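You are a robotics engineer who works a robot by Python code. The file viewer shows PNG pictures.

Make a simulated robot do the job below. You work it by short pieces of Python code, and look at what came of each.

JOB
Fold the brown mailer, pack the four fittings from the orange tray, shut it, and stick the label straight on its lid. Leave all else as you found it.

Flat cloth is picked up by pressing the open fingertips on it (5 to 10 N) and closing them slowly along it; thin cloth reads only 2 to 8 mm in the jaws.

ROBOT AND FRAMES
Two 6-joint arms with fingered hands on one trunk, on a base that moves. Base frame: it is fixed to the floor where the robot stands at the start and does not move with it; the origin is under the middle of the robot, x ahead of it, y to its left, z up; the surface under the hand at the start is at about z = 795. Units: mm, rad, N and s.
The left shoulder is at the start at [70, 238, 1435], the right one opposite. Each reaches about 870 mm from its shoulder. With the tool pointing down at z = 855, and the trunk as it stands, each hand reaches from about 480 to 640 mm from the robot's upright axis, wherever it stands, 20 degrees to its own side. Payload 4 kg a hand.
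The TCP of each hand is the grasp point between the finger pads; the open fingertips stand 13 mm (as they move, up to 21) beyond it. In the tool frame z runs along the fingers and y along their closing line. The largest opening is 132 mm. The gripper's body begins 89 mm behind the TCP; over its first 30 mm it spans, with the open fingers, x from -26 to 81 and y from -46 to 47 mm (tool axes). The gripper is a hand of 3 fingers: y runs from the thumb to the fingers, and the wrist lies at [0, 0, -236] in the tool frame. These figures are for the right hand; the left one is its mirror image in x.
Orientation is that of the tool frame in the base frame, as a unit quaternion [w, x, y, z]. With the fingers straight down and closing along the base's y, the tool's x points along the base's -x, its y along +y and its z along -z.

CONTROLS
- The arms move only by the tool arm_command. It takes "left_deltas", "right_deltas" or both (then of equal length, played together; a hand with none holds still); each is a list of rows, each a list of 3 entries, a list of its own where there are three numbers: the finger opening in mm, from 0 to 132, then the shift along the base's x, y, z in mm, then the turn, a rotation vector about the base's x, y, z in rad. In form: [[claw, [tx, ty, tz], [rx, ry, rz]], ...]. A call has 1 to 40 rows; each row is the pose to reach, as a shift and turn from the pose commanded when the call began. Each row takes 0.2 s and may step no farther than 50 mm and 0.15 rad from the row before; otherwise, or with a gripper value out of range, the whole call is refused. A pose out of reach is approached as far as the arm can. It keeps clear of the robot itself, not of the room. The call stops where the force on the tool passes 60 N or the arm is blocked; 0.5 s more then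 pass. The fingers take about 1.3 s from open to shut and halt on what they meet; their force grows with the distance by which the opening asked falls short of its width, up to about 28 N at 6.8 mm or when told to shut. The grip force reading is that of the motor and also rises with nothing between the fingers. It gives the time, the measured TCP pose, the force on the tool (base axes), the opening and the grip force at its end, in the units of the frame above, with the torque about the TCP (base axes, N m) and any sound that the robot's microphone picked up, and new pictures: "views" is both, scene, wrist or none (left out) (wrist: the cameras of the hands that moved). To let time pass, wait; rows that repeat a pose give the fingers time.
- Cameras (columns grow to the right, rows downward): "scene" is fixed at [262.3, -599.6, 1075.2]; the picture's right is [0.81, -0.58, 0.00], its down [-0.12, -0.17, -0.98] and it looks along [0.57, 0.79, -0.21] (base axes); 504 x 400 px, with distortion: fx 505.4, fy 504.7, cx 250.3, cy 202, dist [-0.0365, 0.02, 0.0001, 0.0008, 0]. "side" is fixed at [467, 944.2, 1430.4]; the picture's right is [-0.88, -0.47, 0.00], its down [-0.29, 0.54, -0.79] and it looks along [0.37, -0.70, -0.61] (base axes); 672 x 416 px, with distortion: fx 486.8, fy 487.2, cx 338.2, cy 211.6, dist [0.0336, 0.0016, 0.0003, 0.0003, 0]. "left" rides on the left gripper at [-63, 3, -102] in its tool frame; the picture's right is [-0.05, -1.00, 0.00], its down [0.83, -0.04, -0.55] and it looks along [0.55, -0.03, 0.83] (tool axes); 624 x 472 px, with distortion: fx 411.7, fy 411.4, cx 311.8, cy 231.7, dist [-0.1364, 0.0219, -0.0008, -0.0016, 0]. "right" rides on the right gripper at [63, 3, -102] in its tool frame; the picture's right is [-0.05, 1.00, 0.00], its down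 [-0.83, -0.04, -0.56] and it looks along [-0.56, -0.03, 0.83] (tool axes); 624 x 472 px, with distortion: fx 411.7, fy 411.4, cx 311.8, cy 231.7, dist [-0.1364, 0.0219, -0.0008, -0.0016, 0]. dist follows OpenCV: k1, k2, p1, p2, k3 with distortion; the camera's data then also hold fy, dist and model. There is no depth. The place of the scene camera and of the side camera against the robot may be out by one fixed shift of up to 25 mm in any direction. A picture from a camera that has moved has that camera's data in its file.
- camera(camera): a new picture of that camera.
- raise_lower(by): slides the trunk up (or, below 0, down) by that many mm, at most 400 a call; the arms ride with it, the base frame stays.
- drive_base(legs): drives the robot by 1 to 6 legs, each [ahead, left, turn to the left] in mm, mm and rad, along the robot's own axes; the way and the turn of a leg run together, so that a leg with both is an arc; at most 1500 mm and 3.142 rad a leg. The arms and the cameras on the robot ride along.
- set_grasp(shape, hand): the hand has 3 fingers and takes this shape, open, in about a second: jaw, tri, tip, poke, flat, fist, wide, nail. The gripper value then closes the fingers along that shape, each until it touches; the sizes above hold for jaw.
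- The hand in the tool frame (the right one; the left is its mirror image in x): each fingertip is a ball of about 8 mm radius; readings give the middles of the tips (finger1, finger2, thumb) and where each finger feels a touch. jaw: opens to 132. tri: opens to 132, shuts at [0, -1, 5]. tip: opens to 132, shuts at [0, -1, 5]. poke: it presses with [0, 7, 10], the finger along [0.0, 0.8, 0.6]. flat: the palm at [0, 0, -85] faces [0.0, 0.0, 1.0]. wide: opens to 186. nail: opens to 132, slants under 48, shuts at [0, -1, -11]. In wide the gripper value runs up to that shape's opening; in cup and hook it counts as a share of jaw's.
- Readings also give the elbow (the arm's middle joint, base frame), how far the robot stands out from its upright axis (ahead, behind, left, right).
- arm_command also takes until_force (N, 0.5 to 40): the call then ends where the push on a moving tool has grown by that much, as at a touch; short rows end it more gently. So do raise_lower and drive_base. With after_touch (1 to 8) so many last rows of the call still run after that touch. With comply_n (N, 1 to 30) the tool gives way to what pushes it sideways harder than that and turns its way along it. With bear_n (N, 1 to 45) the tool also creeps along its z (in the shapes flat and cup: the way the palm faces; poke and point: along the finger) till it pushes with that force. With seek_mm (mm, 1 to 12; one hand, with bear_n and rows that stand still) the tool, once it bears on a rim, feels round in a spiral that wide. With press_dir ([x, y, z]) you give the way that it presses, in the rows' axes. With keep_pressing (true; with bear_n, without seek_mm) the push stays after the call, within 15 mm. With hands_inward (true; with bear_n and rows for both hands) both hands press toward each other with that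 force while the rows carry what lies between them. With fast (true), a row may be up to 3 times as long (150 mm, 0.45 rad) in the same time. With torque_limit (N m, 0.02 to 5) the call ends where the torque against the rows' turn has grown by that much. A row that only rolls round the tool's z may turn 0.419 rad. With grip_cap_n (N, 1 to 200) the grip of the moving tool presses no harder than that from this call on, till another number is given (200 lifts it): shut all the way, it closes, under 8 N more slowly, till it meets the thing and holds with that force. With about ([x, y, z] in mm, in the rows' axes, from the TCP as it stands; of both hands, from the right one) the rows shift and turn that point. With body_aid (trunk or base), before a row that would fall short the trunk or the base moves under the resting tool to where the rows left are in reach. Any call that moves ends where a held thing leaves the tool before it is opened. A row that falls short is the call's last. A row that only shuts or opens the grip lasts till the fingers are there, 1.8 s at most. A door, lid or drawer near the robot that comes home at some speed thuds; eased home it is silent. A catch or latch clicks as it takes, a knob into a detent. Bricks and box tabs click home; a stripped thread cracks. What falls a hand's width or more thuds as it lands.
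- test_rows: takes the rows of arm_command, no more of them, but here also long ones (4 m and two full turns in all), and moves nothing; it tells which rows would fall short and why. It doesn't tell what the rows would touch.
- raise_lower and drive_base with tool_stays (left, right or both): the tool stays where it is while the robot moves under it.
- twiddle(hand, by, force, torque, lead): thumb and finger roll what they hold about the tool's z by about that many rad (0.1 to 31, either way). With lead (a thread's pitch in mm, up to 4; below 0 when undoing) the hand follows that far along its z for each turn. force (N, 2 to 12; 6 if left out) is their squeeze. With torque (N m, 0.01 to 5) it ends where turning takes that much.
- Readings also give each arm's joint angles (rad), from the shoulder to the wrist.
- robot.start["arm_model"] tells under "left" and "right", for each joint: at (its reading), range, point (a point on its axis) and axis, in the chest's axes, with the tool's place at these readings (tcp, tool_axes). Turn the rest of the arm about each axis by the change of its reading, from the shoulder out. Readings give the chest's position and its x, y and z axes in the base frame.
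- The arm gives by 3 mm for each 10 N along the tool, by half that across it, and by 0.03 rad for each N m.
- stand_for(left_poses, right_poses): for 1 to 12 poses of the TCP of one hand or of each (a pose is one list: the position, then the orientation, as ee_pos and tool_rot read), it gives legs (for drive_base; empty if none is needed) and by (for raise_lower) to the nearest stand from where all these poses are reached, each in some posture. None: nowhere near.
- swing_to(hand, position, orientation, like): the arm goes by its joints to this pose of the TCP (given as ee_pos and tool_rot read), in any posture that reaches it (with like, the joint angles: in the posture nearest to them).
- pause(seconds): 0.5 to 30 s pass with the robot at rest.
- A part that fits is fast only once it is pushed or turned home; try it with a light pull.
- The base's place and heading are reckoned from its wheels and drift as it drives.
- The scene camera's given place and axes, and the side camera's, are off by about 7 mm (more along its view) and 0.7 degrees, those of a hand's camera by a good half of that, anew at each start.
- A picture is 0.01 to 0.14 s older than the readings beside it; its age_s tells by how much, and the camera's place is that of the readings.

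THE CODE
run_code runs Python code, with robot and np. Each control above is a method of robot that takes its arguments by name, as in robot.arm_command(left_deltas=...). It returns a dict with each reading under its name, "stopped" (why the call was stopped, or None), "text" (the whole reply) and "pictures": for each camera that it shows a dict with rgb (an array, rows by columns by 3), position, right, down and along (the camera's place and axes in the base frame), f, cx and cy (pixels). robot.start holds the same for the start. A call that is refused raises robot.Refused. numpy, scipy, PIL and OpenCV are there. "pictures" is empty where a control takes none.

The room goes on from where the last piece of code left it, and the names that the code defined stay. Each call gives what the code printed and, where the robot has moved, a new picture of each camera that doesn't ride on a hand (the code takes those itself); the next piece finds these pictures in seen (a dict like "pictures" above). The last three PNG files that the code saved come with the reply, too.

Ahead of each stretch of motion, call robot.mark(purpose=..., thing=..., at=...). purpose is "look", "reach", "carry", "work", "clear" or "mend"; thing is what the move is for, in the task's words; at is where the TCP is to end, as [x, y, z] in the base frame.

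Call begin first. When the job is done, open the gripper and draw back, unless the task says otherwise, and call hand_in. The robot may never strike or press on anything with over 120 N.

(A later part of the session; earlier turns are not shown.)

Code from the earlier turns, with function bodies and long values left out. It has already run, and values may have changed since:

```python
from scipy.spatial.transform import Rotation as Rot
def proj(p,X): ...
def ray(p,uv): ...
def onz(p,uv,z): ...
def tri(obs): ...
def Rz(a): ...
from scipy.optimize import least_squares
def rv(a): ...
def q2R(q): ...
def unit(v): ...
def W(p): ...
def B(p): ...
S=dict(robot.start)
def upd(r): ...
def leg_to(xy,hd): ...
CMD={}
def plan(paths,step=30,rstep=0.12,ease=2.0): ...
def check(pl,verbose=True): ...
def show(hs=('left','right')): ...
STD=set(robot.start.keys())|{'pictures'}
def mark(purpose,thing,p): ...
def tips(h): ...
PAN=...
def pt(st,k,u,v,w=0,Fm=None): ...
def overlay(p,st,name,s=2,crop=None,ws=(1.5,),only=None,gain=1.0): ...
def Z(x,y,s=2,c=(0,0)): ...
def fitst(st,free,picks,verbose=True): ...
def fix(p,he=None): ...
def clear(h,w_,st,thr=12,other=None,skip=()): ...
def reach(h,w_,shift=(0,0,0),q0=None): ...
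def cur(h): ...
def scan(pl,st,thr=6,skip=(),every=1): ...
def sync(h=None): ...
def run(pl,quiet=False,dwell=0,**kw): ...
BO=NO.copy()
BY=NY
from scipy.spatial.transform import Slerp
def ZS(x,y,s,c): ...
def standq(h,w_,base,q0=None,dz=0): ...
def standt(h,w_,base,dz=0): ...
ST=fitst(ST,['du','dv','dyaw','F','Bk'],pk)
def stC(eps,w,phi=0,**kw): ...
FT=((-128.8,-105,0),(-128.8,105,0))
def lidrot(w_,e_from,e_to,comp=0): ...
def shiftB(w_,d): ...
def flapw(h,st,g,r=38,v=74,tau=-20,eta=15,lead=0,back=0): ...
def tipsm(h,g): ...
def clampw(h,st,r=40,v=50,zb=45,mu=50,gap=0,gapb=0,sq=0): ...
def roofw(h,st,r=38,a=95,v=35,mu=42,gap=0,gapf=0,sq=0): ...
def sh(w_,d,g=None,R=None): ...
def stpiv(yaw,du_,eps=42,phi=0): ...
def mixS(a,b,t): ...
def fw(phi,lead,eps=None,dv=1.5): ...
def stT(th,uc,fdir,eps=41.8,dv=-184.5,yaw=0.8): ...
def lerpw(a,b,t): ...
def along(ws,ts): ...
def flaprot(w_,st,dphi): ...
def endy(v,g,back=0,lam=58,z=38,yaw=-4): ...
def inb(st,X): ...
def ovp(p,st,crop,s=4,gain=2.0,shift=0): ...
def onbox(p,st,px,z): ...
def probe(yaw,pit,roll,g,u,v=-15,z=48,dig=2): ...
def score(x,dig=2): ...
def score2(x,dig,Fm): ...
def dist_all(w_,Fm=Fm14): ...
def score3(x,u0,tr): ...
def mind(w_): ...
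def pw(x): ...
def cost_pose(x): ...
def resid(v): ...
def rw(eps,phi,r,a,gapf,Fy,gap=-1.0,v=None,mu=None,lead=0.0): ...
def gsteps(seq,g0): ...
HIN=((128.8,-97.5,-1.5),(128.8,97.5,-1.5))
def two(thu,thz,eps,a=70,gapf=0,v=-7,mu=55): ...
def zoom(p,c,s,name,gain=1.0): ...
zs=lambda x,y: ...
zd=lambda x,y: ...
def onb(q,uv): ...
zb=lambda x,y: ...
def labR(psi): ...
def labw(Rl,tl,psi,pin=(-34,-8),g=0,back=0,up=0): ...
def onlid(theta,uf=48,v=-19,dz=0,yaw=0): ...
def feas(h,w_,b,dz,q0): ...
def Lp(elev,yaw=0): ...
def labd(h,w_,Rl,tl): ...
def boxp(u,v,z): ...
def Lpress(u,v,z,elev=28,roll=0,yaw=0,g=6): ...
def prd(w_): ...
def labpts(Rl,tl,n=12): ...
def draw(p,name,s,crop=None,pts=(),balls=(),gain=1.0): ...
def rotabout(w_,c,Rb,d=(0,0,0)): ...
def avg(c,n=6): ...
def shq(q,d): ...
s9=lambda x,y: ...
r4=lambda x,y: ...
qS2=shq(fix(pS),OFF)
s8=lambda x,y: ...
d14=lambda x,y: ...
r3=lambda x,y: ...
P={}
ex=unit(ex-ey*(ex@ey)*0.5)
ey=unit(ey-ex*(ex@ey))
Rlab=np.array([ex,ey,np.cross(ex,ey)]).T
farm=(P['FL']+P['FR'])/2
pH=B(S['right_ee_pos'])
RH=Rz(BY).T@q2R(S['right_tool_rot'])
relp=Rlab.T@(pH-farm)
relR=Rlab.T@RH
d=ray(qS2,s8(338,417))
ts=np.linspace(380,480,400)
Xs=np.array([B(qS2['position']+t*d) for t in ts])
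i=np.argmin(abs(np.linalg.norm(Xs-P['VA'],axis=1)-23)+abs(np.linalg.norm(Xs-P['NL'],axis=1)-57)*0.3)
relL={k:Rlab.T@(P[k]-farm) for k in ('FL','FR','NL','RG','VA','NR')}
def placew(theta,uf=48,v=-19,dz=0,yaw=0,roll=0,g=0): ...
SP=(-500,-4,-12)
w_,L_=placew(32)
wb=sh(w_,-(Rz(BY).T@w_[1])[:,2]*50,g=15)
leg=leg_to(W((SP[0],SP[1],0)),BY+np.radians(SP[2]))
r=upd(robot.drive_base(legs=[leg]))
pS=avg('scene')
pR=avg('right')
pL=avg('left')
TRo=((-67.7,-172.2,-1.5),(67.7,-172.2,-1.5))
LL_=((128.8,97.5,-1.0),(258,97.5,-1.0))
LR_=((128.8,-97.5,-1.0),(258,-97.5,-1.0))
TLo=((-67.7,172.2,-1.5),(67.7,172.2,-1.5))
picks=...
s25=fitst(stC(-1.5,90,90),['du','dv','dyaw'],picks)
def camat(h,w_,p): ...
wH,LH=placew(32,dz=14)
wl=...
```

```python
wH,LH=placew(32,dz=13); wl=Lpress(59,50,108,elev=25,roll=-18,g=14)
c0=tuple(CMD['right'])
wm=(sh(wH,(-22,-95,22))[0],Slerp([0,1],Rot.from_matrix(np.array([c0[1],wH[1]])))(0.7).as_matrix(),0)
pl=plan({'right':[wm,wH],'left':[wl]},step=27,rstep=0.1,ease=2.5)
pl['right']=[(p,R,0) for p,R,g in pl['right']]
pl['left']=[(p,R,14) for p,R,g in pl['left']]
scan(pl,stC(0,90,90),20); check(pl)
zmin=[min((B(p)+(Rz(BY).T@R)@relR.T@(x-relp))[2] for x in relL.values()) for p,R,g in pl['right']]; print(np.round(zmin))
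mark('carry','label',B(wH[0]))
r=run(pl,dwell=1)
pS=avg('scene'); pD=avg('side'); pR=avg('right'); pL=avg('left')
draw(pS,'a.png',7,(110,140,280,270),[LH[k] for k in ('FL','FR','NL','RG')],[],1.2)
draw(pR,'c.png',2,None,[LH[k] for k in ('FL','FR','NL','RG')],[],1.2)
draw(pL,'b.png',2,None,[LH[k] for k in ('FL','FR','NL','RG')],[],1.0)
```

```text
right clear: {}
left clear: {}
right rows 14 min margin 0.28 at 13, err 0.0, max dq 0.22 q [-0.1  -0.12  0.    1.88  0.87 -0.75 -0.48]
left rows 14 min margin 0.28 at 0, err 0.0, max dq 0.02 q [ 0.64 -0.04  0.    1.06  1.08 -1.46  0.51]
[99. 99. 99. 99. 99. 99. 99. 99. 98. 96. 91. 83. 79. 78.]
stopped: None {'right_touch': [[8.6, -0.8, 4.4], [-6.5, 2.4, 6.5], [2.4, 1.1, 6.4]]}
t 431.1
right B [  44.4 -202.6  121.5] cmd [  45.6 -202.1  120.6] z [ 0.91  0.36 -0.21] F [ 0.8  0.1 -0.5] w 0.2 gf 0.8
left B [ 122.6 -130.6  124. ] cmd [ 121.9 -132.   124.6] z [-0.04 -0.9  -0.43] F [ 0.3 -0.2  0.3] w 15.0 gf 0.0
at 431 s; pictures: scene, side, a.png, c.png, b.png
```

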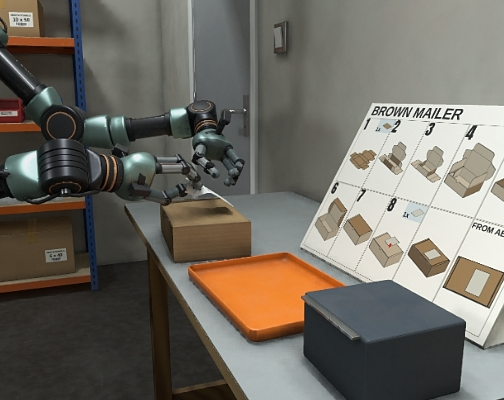

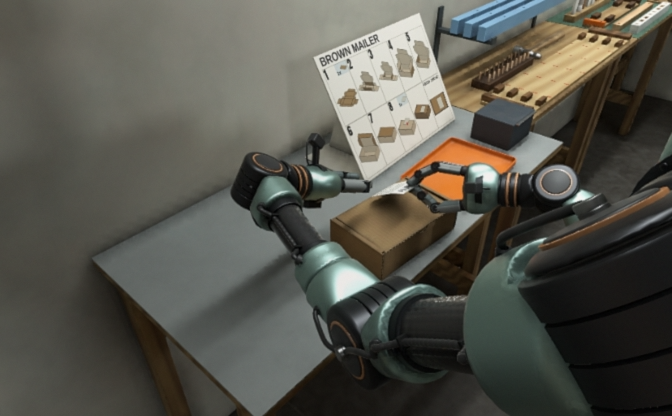

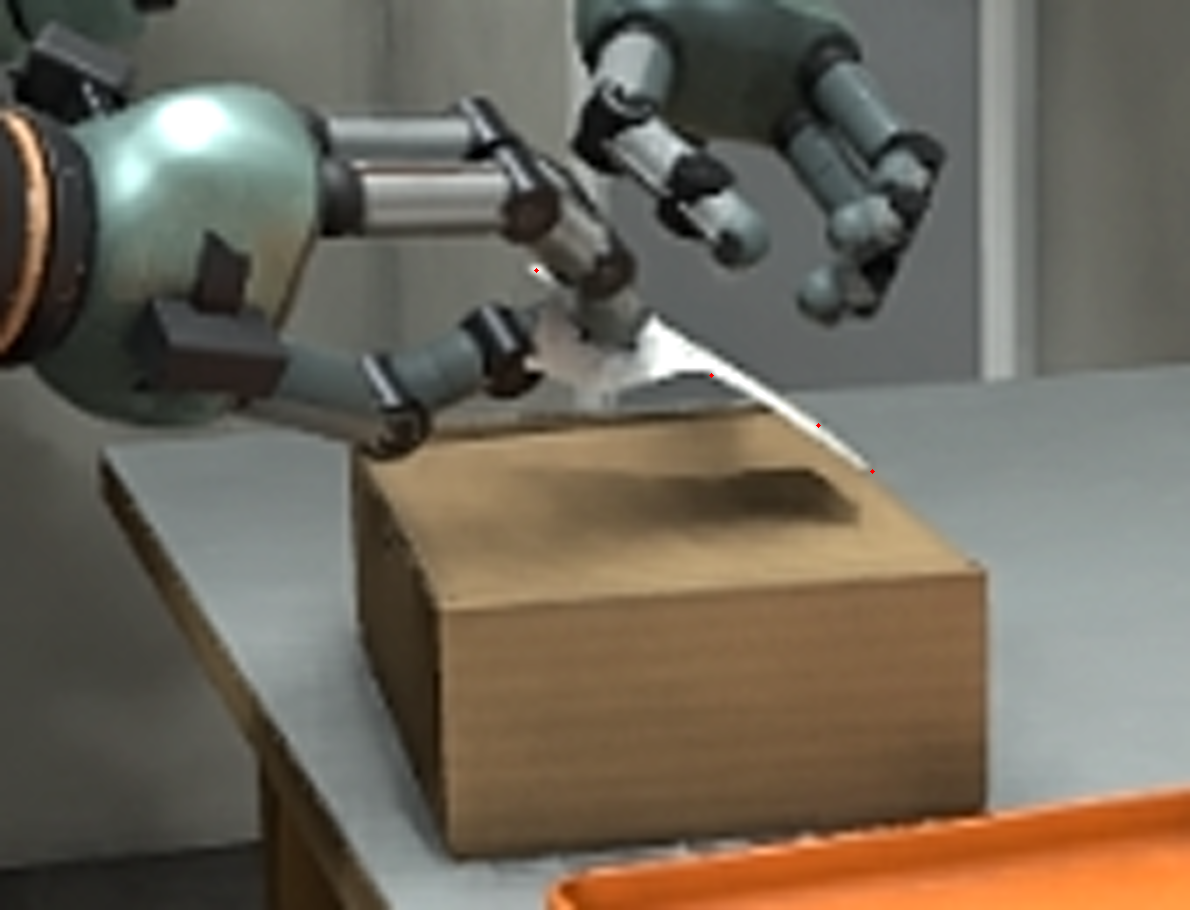

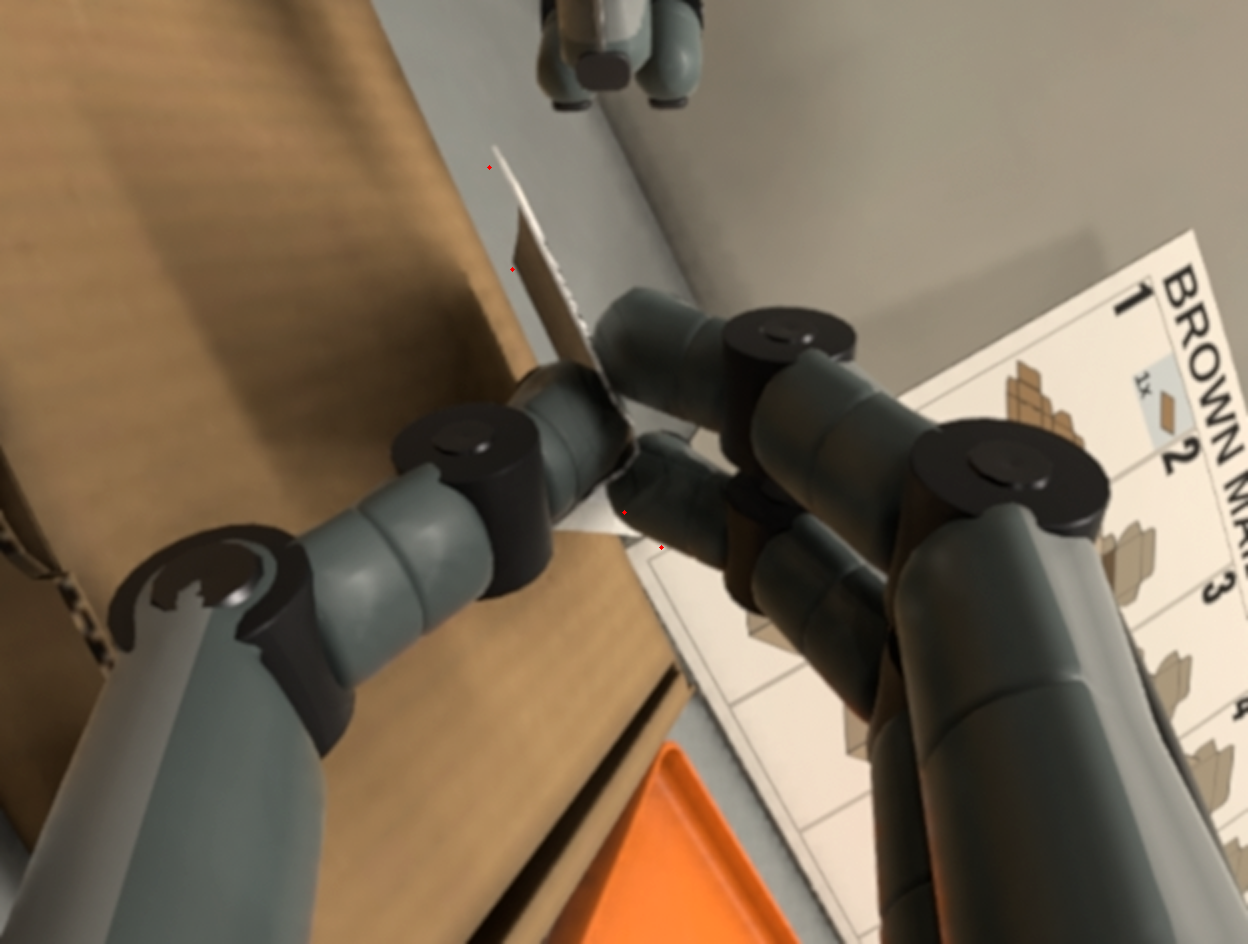

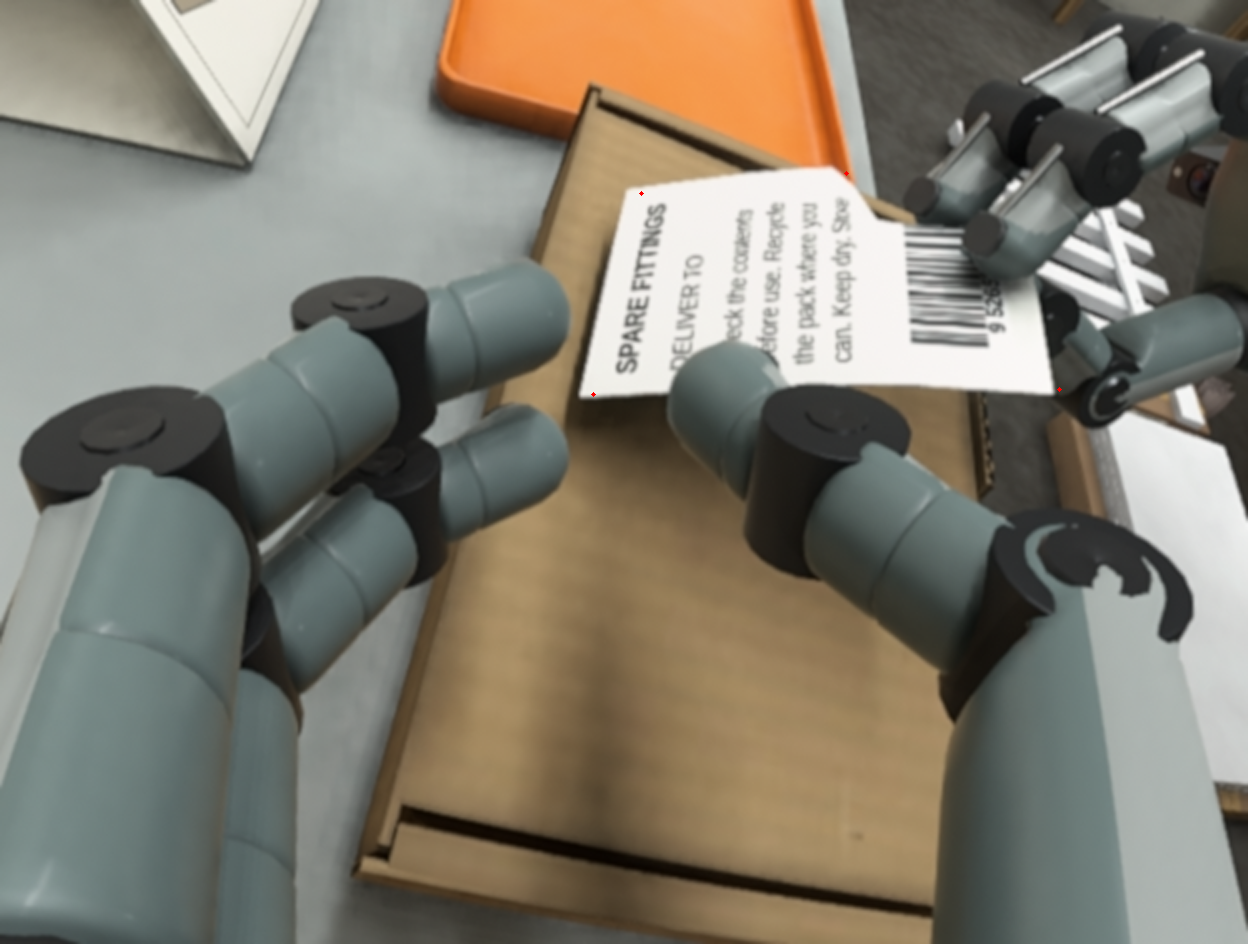

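```python
draw(pL,'a.png',6,(230,30,430,220),[],[],1.0)
draw(pL,'b.png',5,(160,300,420,472),[],[],1.3)
draw(pS,'c.png',14,(185,175,265,235),[],[],1.1)
```

```text
at 431 s; pictures: a.png, b.png, c.png
```

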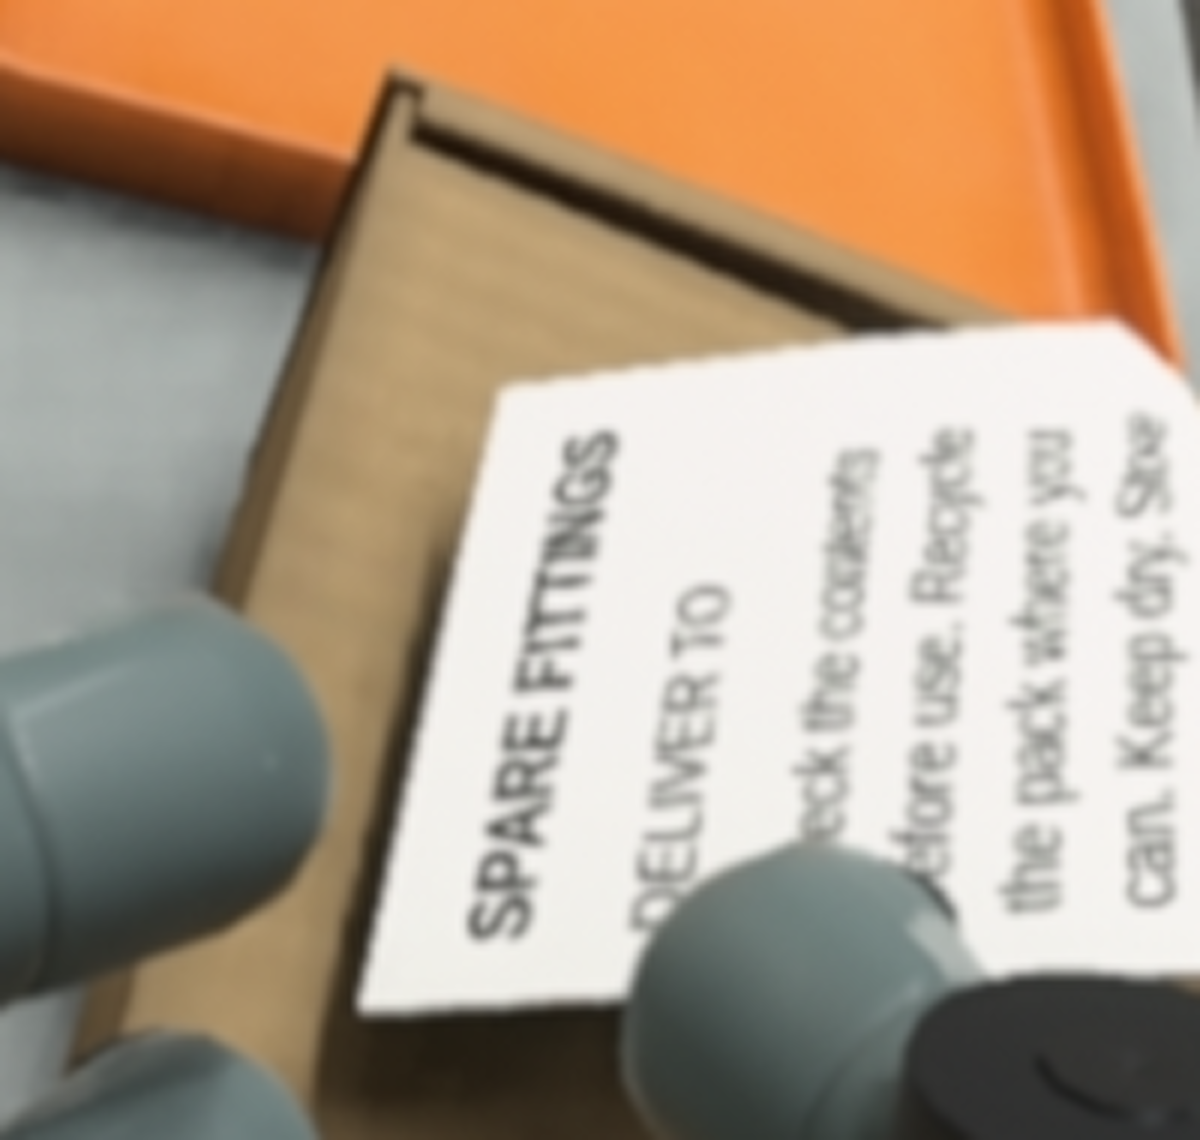

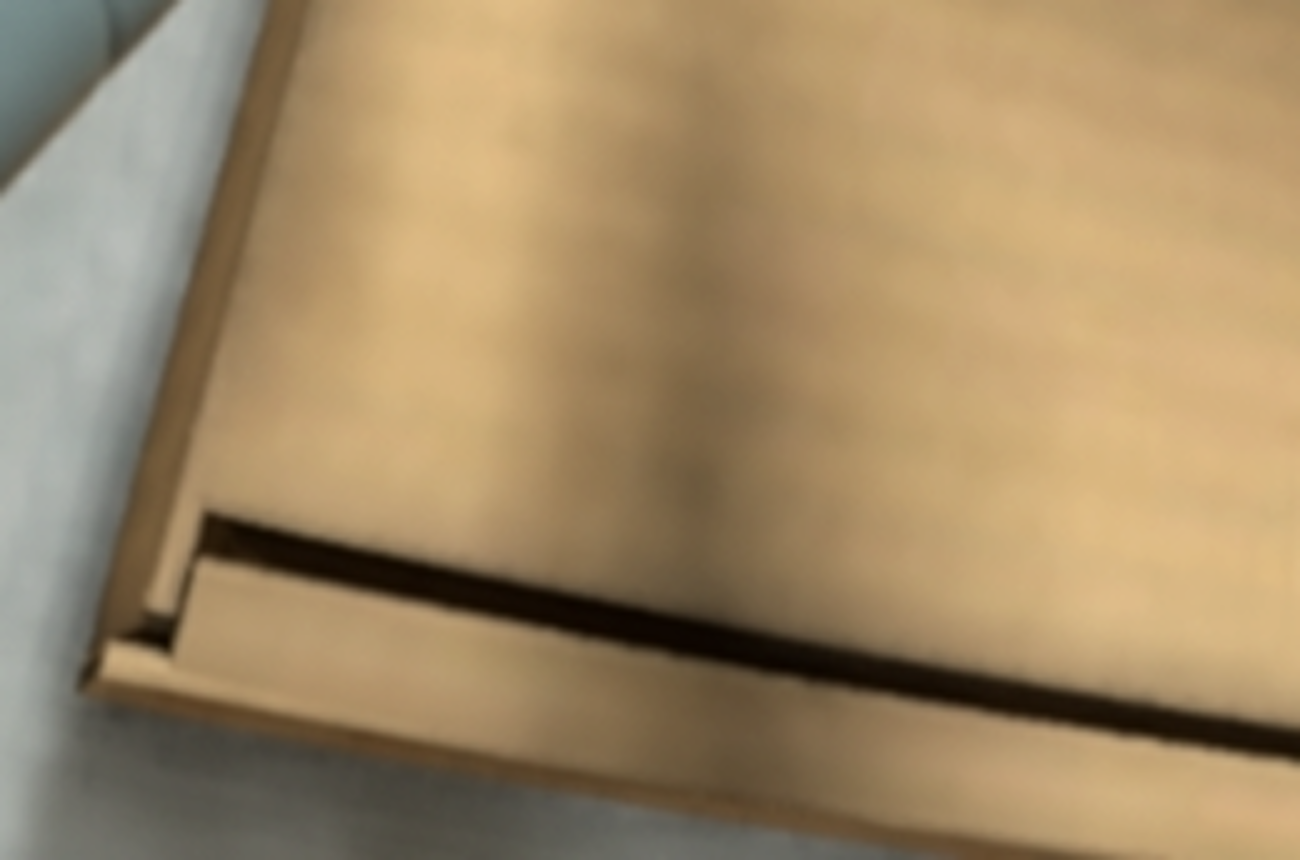

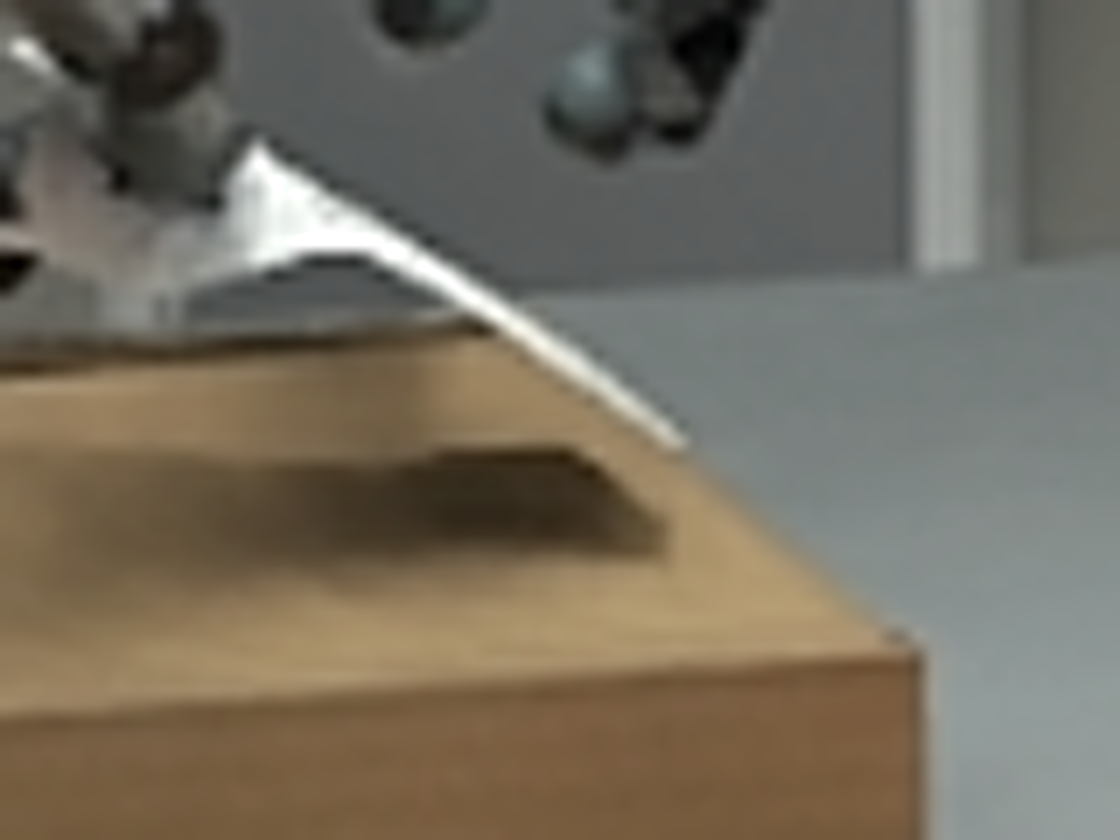

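```python
a6=lambda x,y:np.array(ZS(x,y,6,(230,30))); b5=lambda x,y:np.array(ZS(x,y,5,(160,300))); c14=lambda x,y:np.array(ZS(x,y,14,(185,175)))
BKT=((128.8,-97.5,-1.5),(128.8,97.5,-1.5))
picks=[(pL,'Bk',BKT,a6(383,125)),(pL,'Bk',BKT,a6(320,340)),(pL,'Bk',BKT,a6(247,600)),(pL,'Bk',BKT,a6(130,990)),(pL,'Bk',BKT,b5(305,5)),(pL,'Bk',BKT,b5(218,350)),(pL,'Bk',BKT,b5(150,590)),
(pL,'lid',LL_,b5(215,514)),(pL,'lid',LL_,b5(1290,727)),(pL,'lid',LR_,a6(420,143)),(pL,'lid',LR_,a6(835,328)),
(pL,'oR',TRo,a6(410,72)),(pL,'oR',TRo,a6(1005,313)),(pL,'oL',TLo,b5(110,678)),(pL,'oL',TLo,b5(1000,842)),(pL,'F',FT,Z(984,420)),(pL,'F',FT,Z(988,470))]
s27=fitst(stC(-1.5,90,90),['du','dv','dyaw'],picks)
s28=fitst(stC(-1.5,90,90),['du','dv','dyaw','dz'],picks)
qL=fix(pL); qR=fix(pR); qS=fix(pS)
# register the scene camera on the box's near top corner
Xc=pt(s27,'oR',67.7,-172.2,-1.5); dS=least_squares(lambda d:np.r_[np.ravel(proj(shq(qS,(d[0],0,d[1])),W(Xc)))-c14(922,655)],[0,0.]).x; print('scene shift',dS.round(1))
qS2=shq(qS,(dS[0],0,dS[1]))
M={}
for k,o in dict(FR=[(qL,a6(499,388)),(qS2,c14(690,445))],FL=[(qL,a6(357,1015)),(qR,Z(514,264))],NL=[(qL,Z(1053,394)),(qS2,c14(12,42))],NL2=[(qL,Z(1053,394)),(qR,Z(495,146))],RG=[(qL,a6(1117,319)),(qS2,c14(360,250))]).items():
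    X,e=tri(o); M[k]=inb(s27,B(X)); print(k,M[k].round(1),np.round(e,1))
for z in (76,78,80,82):
    a_=inb(s27,B(onz(qL,a6(357,1015),BO[2]+z))); b_=inb(s27,B(onz(qL,a6(499,388),BO[2]+z))); print(z,a_.round(1),b_.round(1),np.linalg.norm(a_-b_).round(1),np.degrees(np.arctan2(b_[0]-a_[0],a_[1]-b_[1])).round(2))
```

```text
{'du': 70.2, 'dv': -177.3, 'dyaw': -2.2} res [ 0.2 -0.1 -0.8 -0.3  0.4 -0.8  0.1  0.6  1.  -0.3  1.2 -1.6 -1.8  3.1
  2.7  1.9  2.5]
{'du': 70.0, 'dv': -178.0, 'dyaw': -2.2, 'dz': -1.8} res [ 0.4  0.1 -0.6 -0.2  0.5 -0.7  0.1  2.2  2.2 -1.9 -0.3 -0.  -0.2  1.
  1.   0.1  0.7]
scene shift [5.5 0.8]
FR [ 53.4 -49.4  77.9] [0.6 0.6]
FL [52.6 14.7 75.6] [0.2 0.2]
NL [-23.6  17.1 125.4] [0.4 0.4]
NL2 [-25.4  15.8 124.5] [0. 0.]
RG [ 10.8 -49.3 106.4] [0.3 0.3]
76 [52.3 14.1 74.5] [ 52.3 -53.3  74.5] 67.4 0.0
78 [52.6 15.6 76.5] [ 52.6 -50.9  76.5] 66.5 0.0
80 [53.  17.  78.5] [ 52.9 -48.5  78.5] 65.5 -0.09
82 [53.3 18.5 80.5] [ 53.2 -46.1  80.5] 64.6 -0.09
at 431 s; pictures: none, as the robot has not moved
```

```python
ST.update(du=70.8,dv=-177.2,dyaw=-2.4)
w0=tuple(CMD['right']); farc=boxp(53,-17.5,78.2); Rb=Rz(np.radians(ST['dyaw']))
wT=rotabout(w0,farc,Rb@rv([np.radians(1.5),0,0])@Rb.T,Rb@np.array([-5.7,-1.5,-14.3]))
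wM=rotabout(w0,farc,Rb@rv([np.radians(1.5),0,0])@Rb.T,Rb@np.array([-5.7,-1.5,-7]))
wl=Lpress(46,6,90,elev=25,roll=-20,g=14)
pl=plan({'right':[wM,wT],'left':[wl]},step={'right':5,'left':14},ease=1.5)
pl['right']=[(p,R,0) for p,R,g in pl['right']]; pl['left']=[(p,R,14) for p,R,g in pl['left']]
scan(pl,stC(-1.5,90,90),14); check(pl)
Rl_,tl_=onlid(32,uf=47); print(labd('left',wl,Rl_,tl_),labd('left',Lpress(44,3,73,elev=25,roll=-20,g=14),Rl_,tl_),clear('left',Lpress(44,3,73,elev=25,roll=-20,g=14),stC(-1.5,90,90),12,wT))
mark('carry','label',B(wT[0]))
r=run(pl,dwell=1)
pS=avg('scene'); pR=avg('right'); pL=avg('left')
draw(pS,'a.png',10,(155,150,275,240),[],[],1.2)
draw(pR,'c.png',2,None,[],[],1.3)
draw(pL,'b.png',2,None,[boxp(47,14,64.7),boxp(47,-52,64.7)],[],1.0)
```

```text
right clear: {}
left clear: {}
right rows 6 min margin 0.29 at 0, err 0.0, max dq 0.02 q [-0.12 -0.09  0.    1.85  0.95 -0.72 -0.52]
left rows 6 min margin 0.27 at 5, err 0.0, max dq 0.02 q [ 0.62 -0.13  0.    1.02  1.   -1.39  0.52]
{'f1_0tip': 34.1, 'f2_0tip': 12.4, 'th_0tip': 15.3, 'body': 79.1, 'block': 106.1, 'cam': 125.1} {'f1_0tip': 18.6, 'f2_0tip': -3.1, 'th_0tip': -0.2, 'body': 68.0, 'block': 99.2, 'cam': 109.8} {'Bk': (4, 'f2_1'), 'lid': (0, 'f2_0tip')}
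stopped: None {'right_touch': [[8.6, -0.2, 4.5], [-6.4, 2.2, 7.1], [2.2, 0.7, 6.0]]}
t 432.5
right B [  38.7 -205.5  107.4] cmd [  38.6 -205.   106.9] z [ 0.91  0.37 -0.21] F [0.6 0.4 1.2] w 0.2 gf 1.2
left B [ 107.2 -177.7  106.8] cmd [ 106.6 -175.4  107. ] z [-0.04 -0.91 -0.42] F [ 0.1 -0.2  0.6] w 15.0 gf 0.0
at 433 s; pictures: scene, side, a.png, c.png, b.png
```

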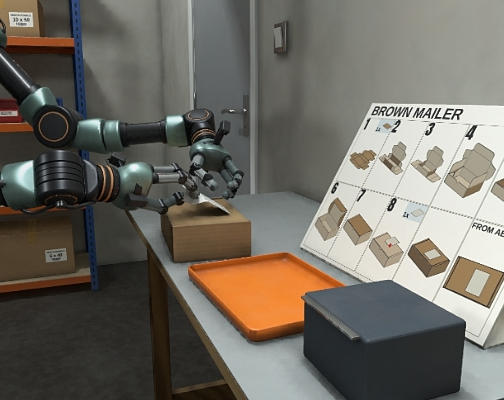

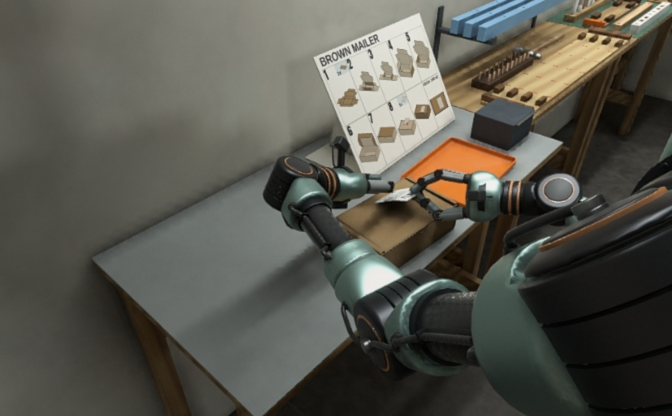

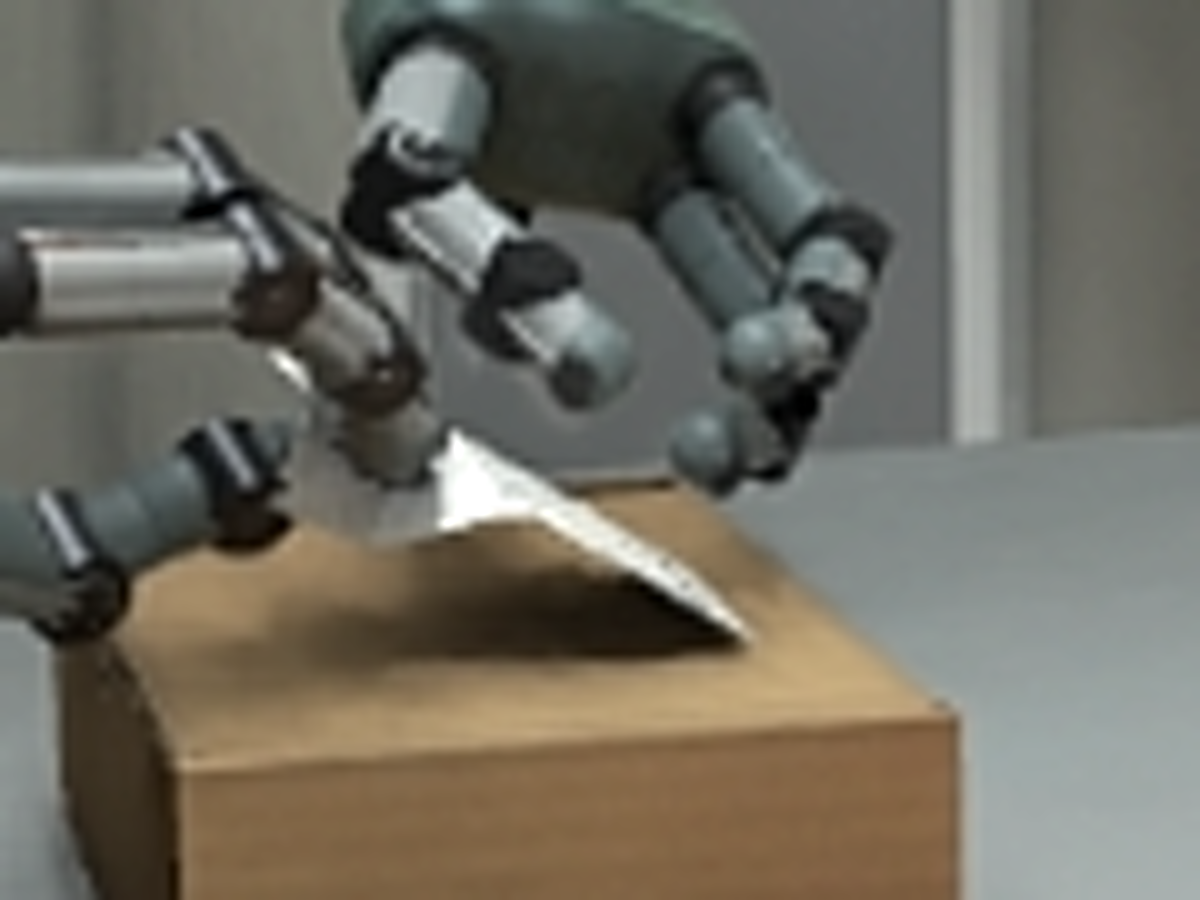

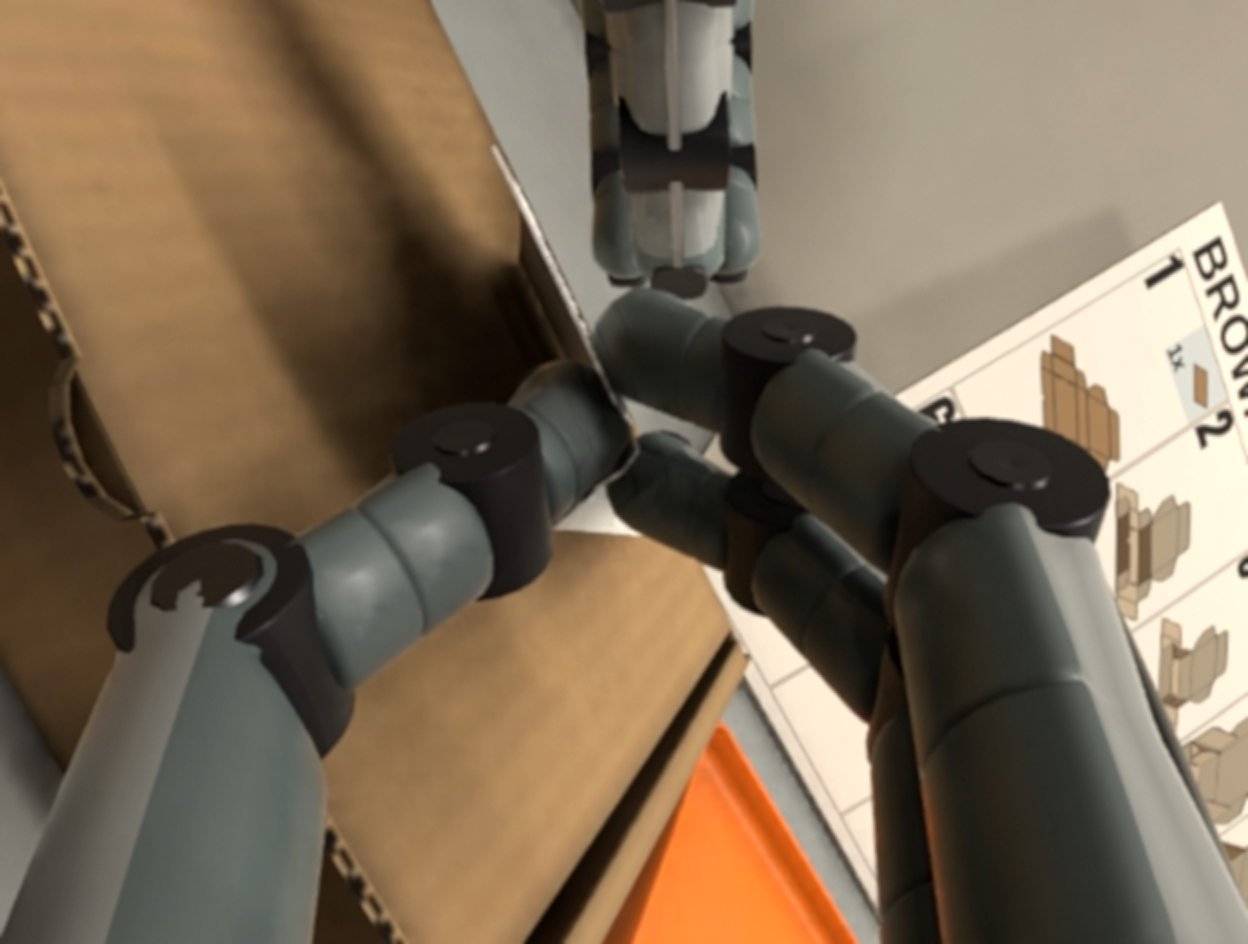

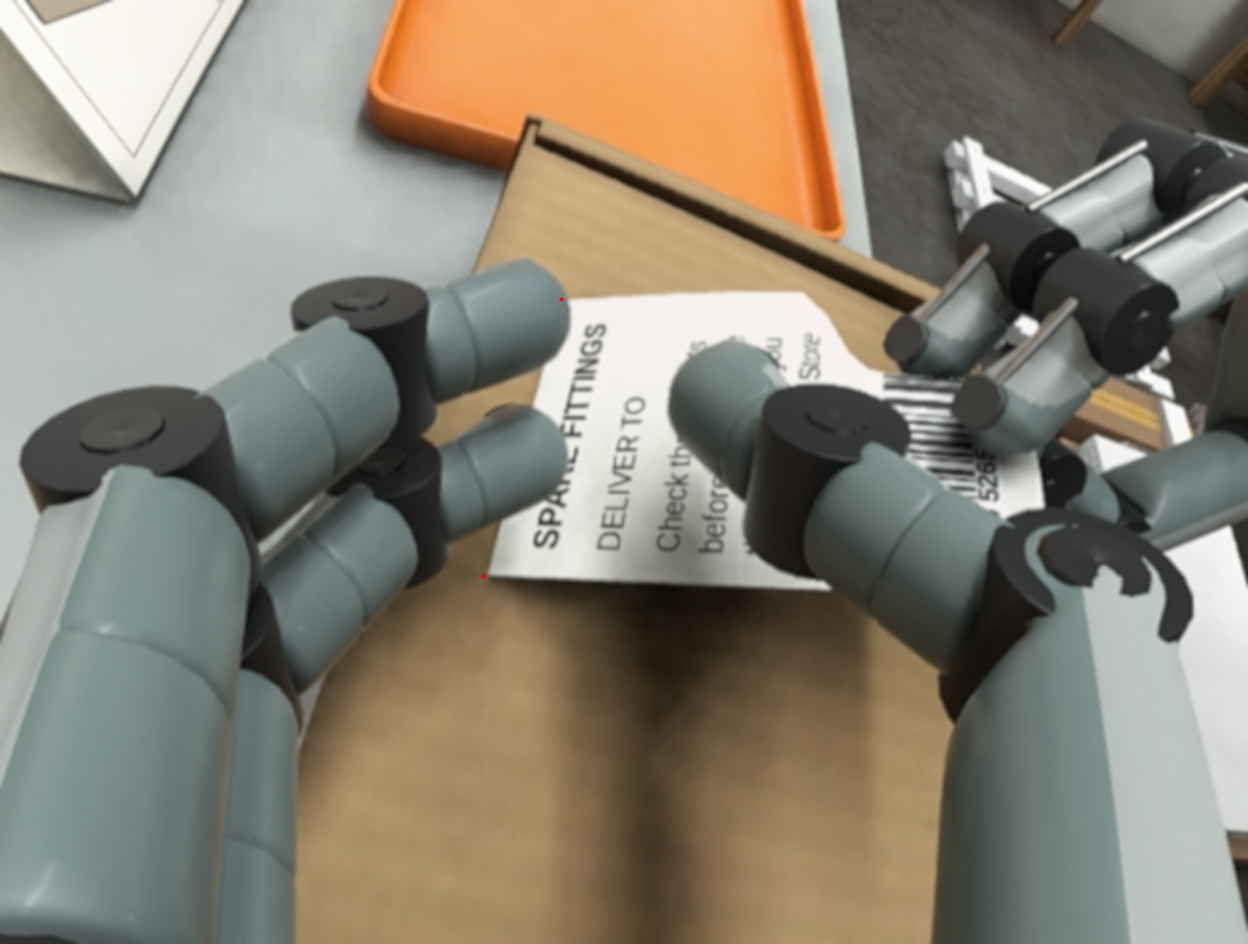

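```python
def edgepts(p,a,b,n=12,half=5,ch=2):
    "sub-pixel edge between pixel a and pixel b (full-size pixels)"
    from scipy.ndimage import map_coordinates
    im=np.asarray(p['rgb']).astype(float); im=im[...,ch] if ch is not None else im.mean(-1)
    a=np.array(a,float); b=np.array(b,float); t=unit(b-a); nn=np.array([-t[1],t[0]]); out=[]
    for c in np.linspace(a,b,n):
        s_=np.linspace(-half,half,41); pr=np.mean([map_coordinates(im,[(c+k*t)[1]+s_*nn[1],(c+k*t)[0]+s_*nn[0]],order=3) for k in(-1,0,1)],0)
        g=np.abs(np.gradient(pr)); i=g.argmax(); j=slice(max(i-5,0),i+6); out.append(c+nn*(s_[j]@g[j]**2/np.sum(g[j]**2)))
    return np.array(out)
def lineang(p,px,z):
    q=fix(p); X=np.array([Rz(np.radians(ST['dyaw'])).T@(B(onz(q,u,BO[2]+z))-[ST['du'],ST['dv'],0]) for u in px])[:,:2]
    c=X.mean(0); d=np.linalg.svd(X-c)[2][0]; a=np.degrees(np.arctan2(d[1],d[0])); res=(X-c)@np.array([-d[1],d[0]])
    return c.round(1),round((a+45)%90-45,2),round(res.std(),2)
eF=np.vstack([edgepts(pL,Z(492,568),Z(503,525),5,3),edgepts(pL,Z(537,394),Z(543,368),4,3)])
print('label far',lineang(pL,eF,65))
eH=np.vstack([edgepts(pL,Z(516,150),Z(482,250),8,3),edgepts(pL,Z(324,690),Z(305,740),4,2.5)])
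print('hinge',lineang(pL,eH,64.5))
print('right wall',lineang(pL,edgepts(pL,Z(600,142),Z(820,238),10,3),66.5))
print(inb(stC(0,90,90),tips('left')[1]),inb(stC(0,90,90),tips('left')[2]))
```

```text
label far (array([46.5, -8.5]), np.float64(0.32), np.float64(0.03))
hinge (array([ 66.6, -35. ]), np.float64(0.1), np.float64(0.15))
right wall (array([  17.7, -105.3]), np.float64(0.84), np.float64(0.79))
[46.6  3.3 88.5] [ 21.5  -5.3 108.9]
at 433 s; pictures: none, as the robot has not moved
```

```python
seq=[Lpress(u,v,z,elev=e,roll=ro,g=14) for u,v,z,e,ro in [(45.5,4,85,26,-22),(44.5,2.5,80,27,-24),(44,2,76,28,-25),(43.5,2,73,28,-25),(43.5,2,70,28,-25),(43.5,2,67.5,28,-25)]]
print(labd('left',seq[3],Rl_,tl_),clear('left',seq[3],stC(-1.5,90,90),14,cur('right')),reach('left',seq[-1]))
mark('work','label',B(seq[3][0]))
r=run({'left':seq},until_force=5)
print(S['left_touch'],[inb(stC(0,90,90),t) for t in tips('left')]); show(['right'])
pS=avg('scene'); pR=avg('right'); pL=avg('left')
draw(pS,'a.png',10,(155,150,275,240),[],[],1.2)
draw(pR,'c.png',2,None,[],[],1.3)
draw(pL,'b.png',2,None,[boxp(47,14,64.7),boxp(47,-52,64.7)],[],1.0)
```

```text
{'f1_0tip': 18.3, 'f2_0tip': -3.3, 'th_0tip': 1.8, 'body': 66.8, 'block': 96.6, 'cam': 111.6} {'Bk': (4, 'f2_1'), 'lid': (0, 'f2_0tip')} ([0.63, -0.15, 0.0, 0.97, 0.94, -1.36, 0.59], 0, np.float64(0.25))
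stopped: stopped in row 6 (left hand): the force on the tool changed by as much as was asked; the commanded pose now lies on the row's line, as far along as the tool got {'left_touch': [None, [15.7, 17.3, 12.8], None], 'right_touch': [[8.7, 0.0, 3.4], [-5.8, 1.6, 6.7], [2.0, 0.5, 5.6]], 'stopped in row 6 (left hand)': "the force on the tool changed by as much as was asked; the commanded pose now lies on the row's line, as far along as the tool got"}
t 434.5
left B [ 106.3 -180.7   90.4] cmd [ 105.4 -180.6   85. ] z [-0.04 -0.89 -0.46] F [-0.2 -0.3  2. ] w 15.0 gf 0.1
[None, [15.7, 17.3, 12.8], None] [array([54.3, -8.9, 91.1]), array([43.6,  1. , 71.8]), array([21.3, -9.1, 93.3])]
right B [  38.5 -205.4  107.6] cmd [  38.5 -205.4  107.6] z [ 0.91  0.37 -0.21] F [-0.3  0.5  0.8] w 0.2 gf 1.0
at 434 s; pictures: scene, side, a.png, c.png, b.png
```

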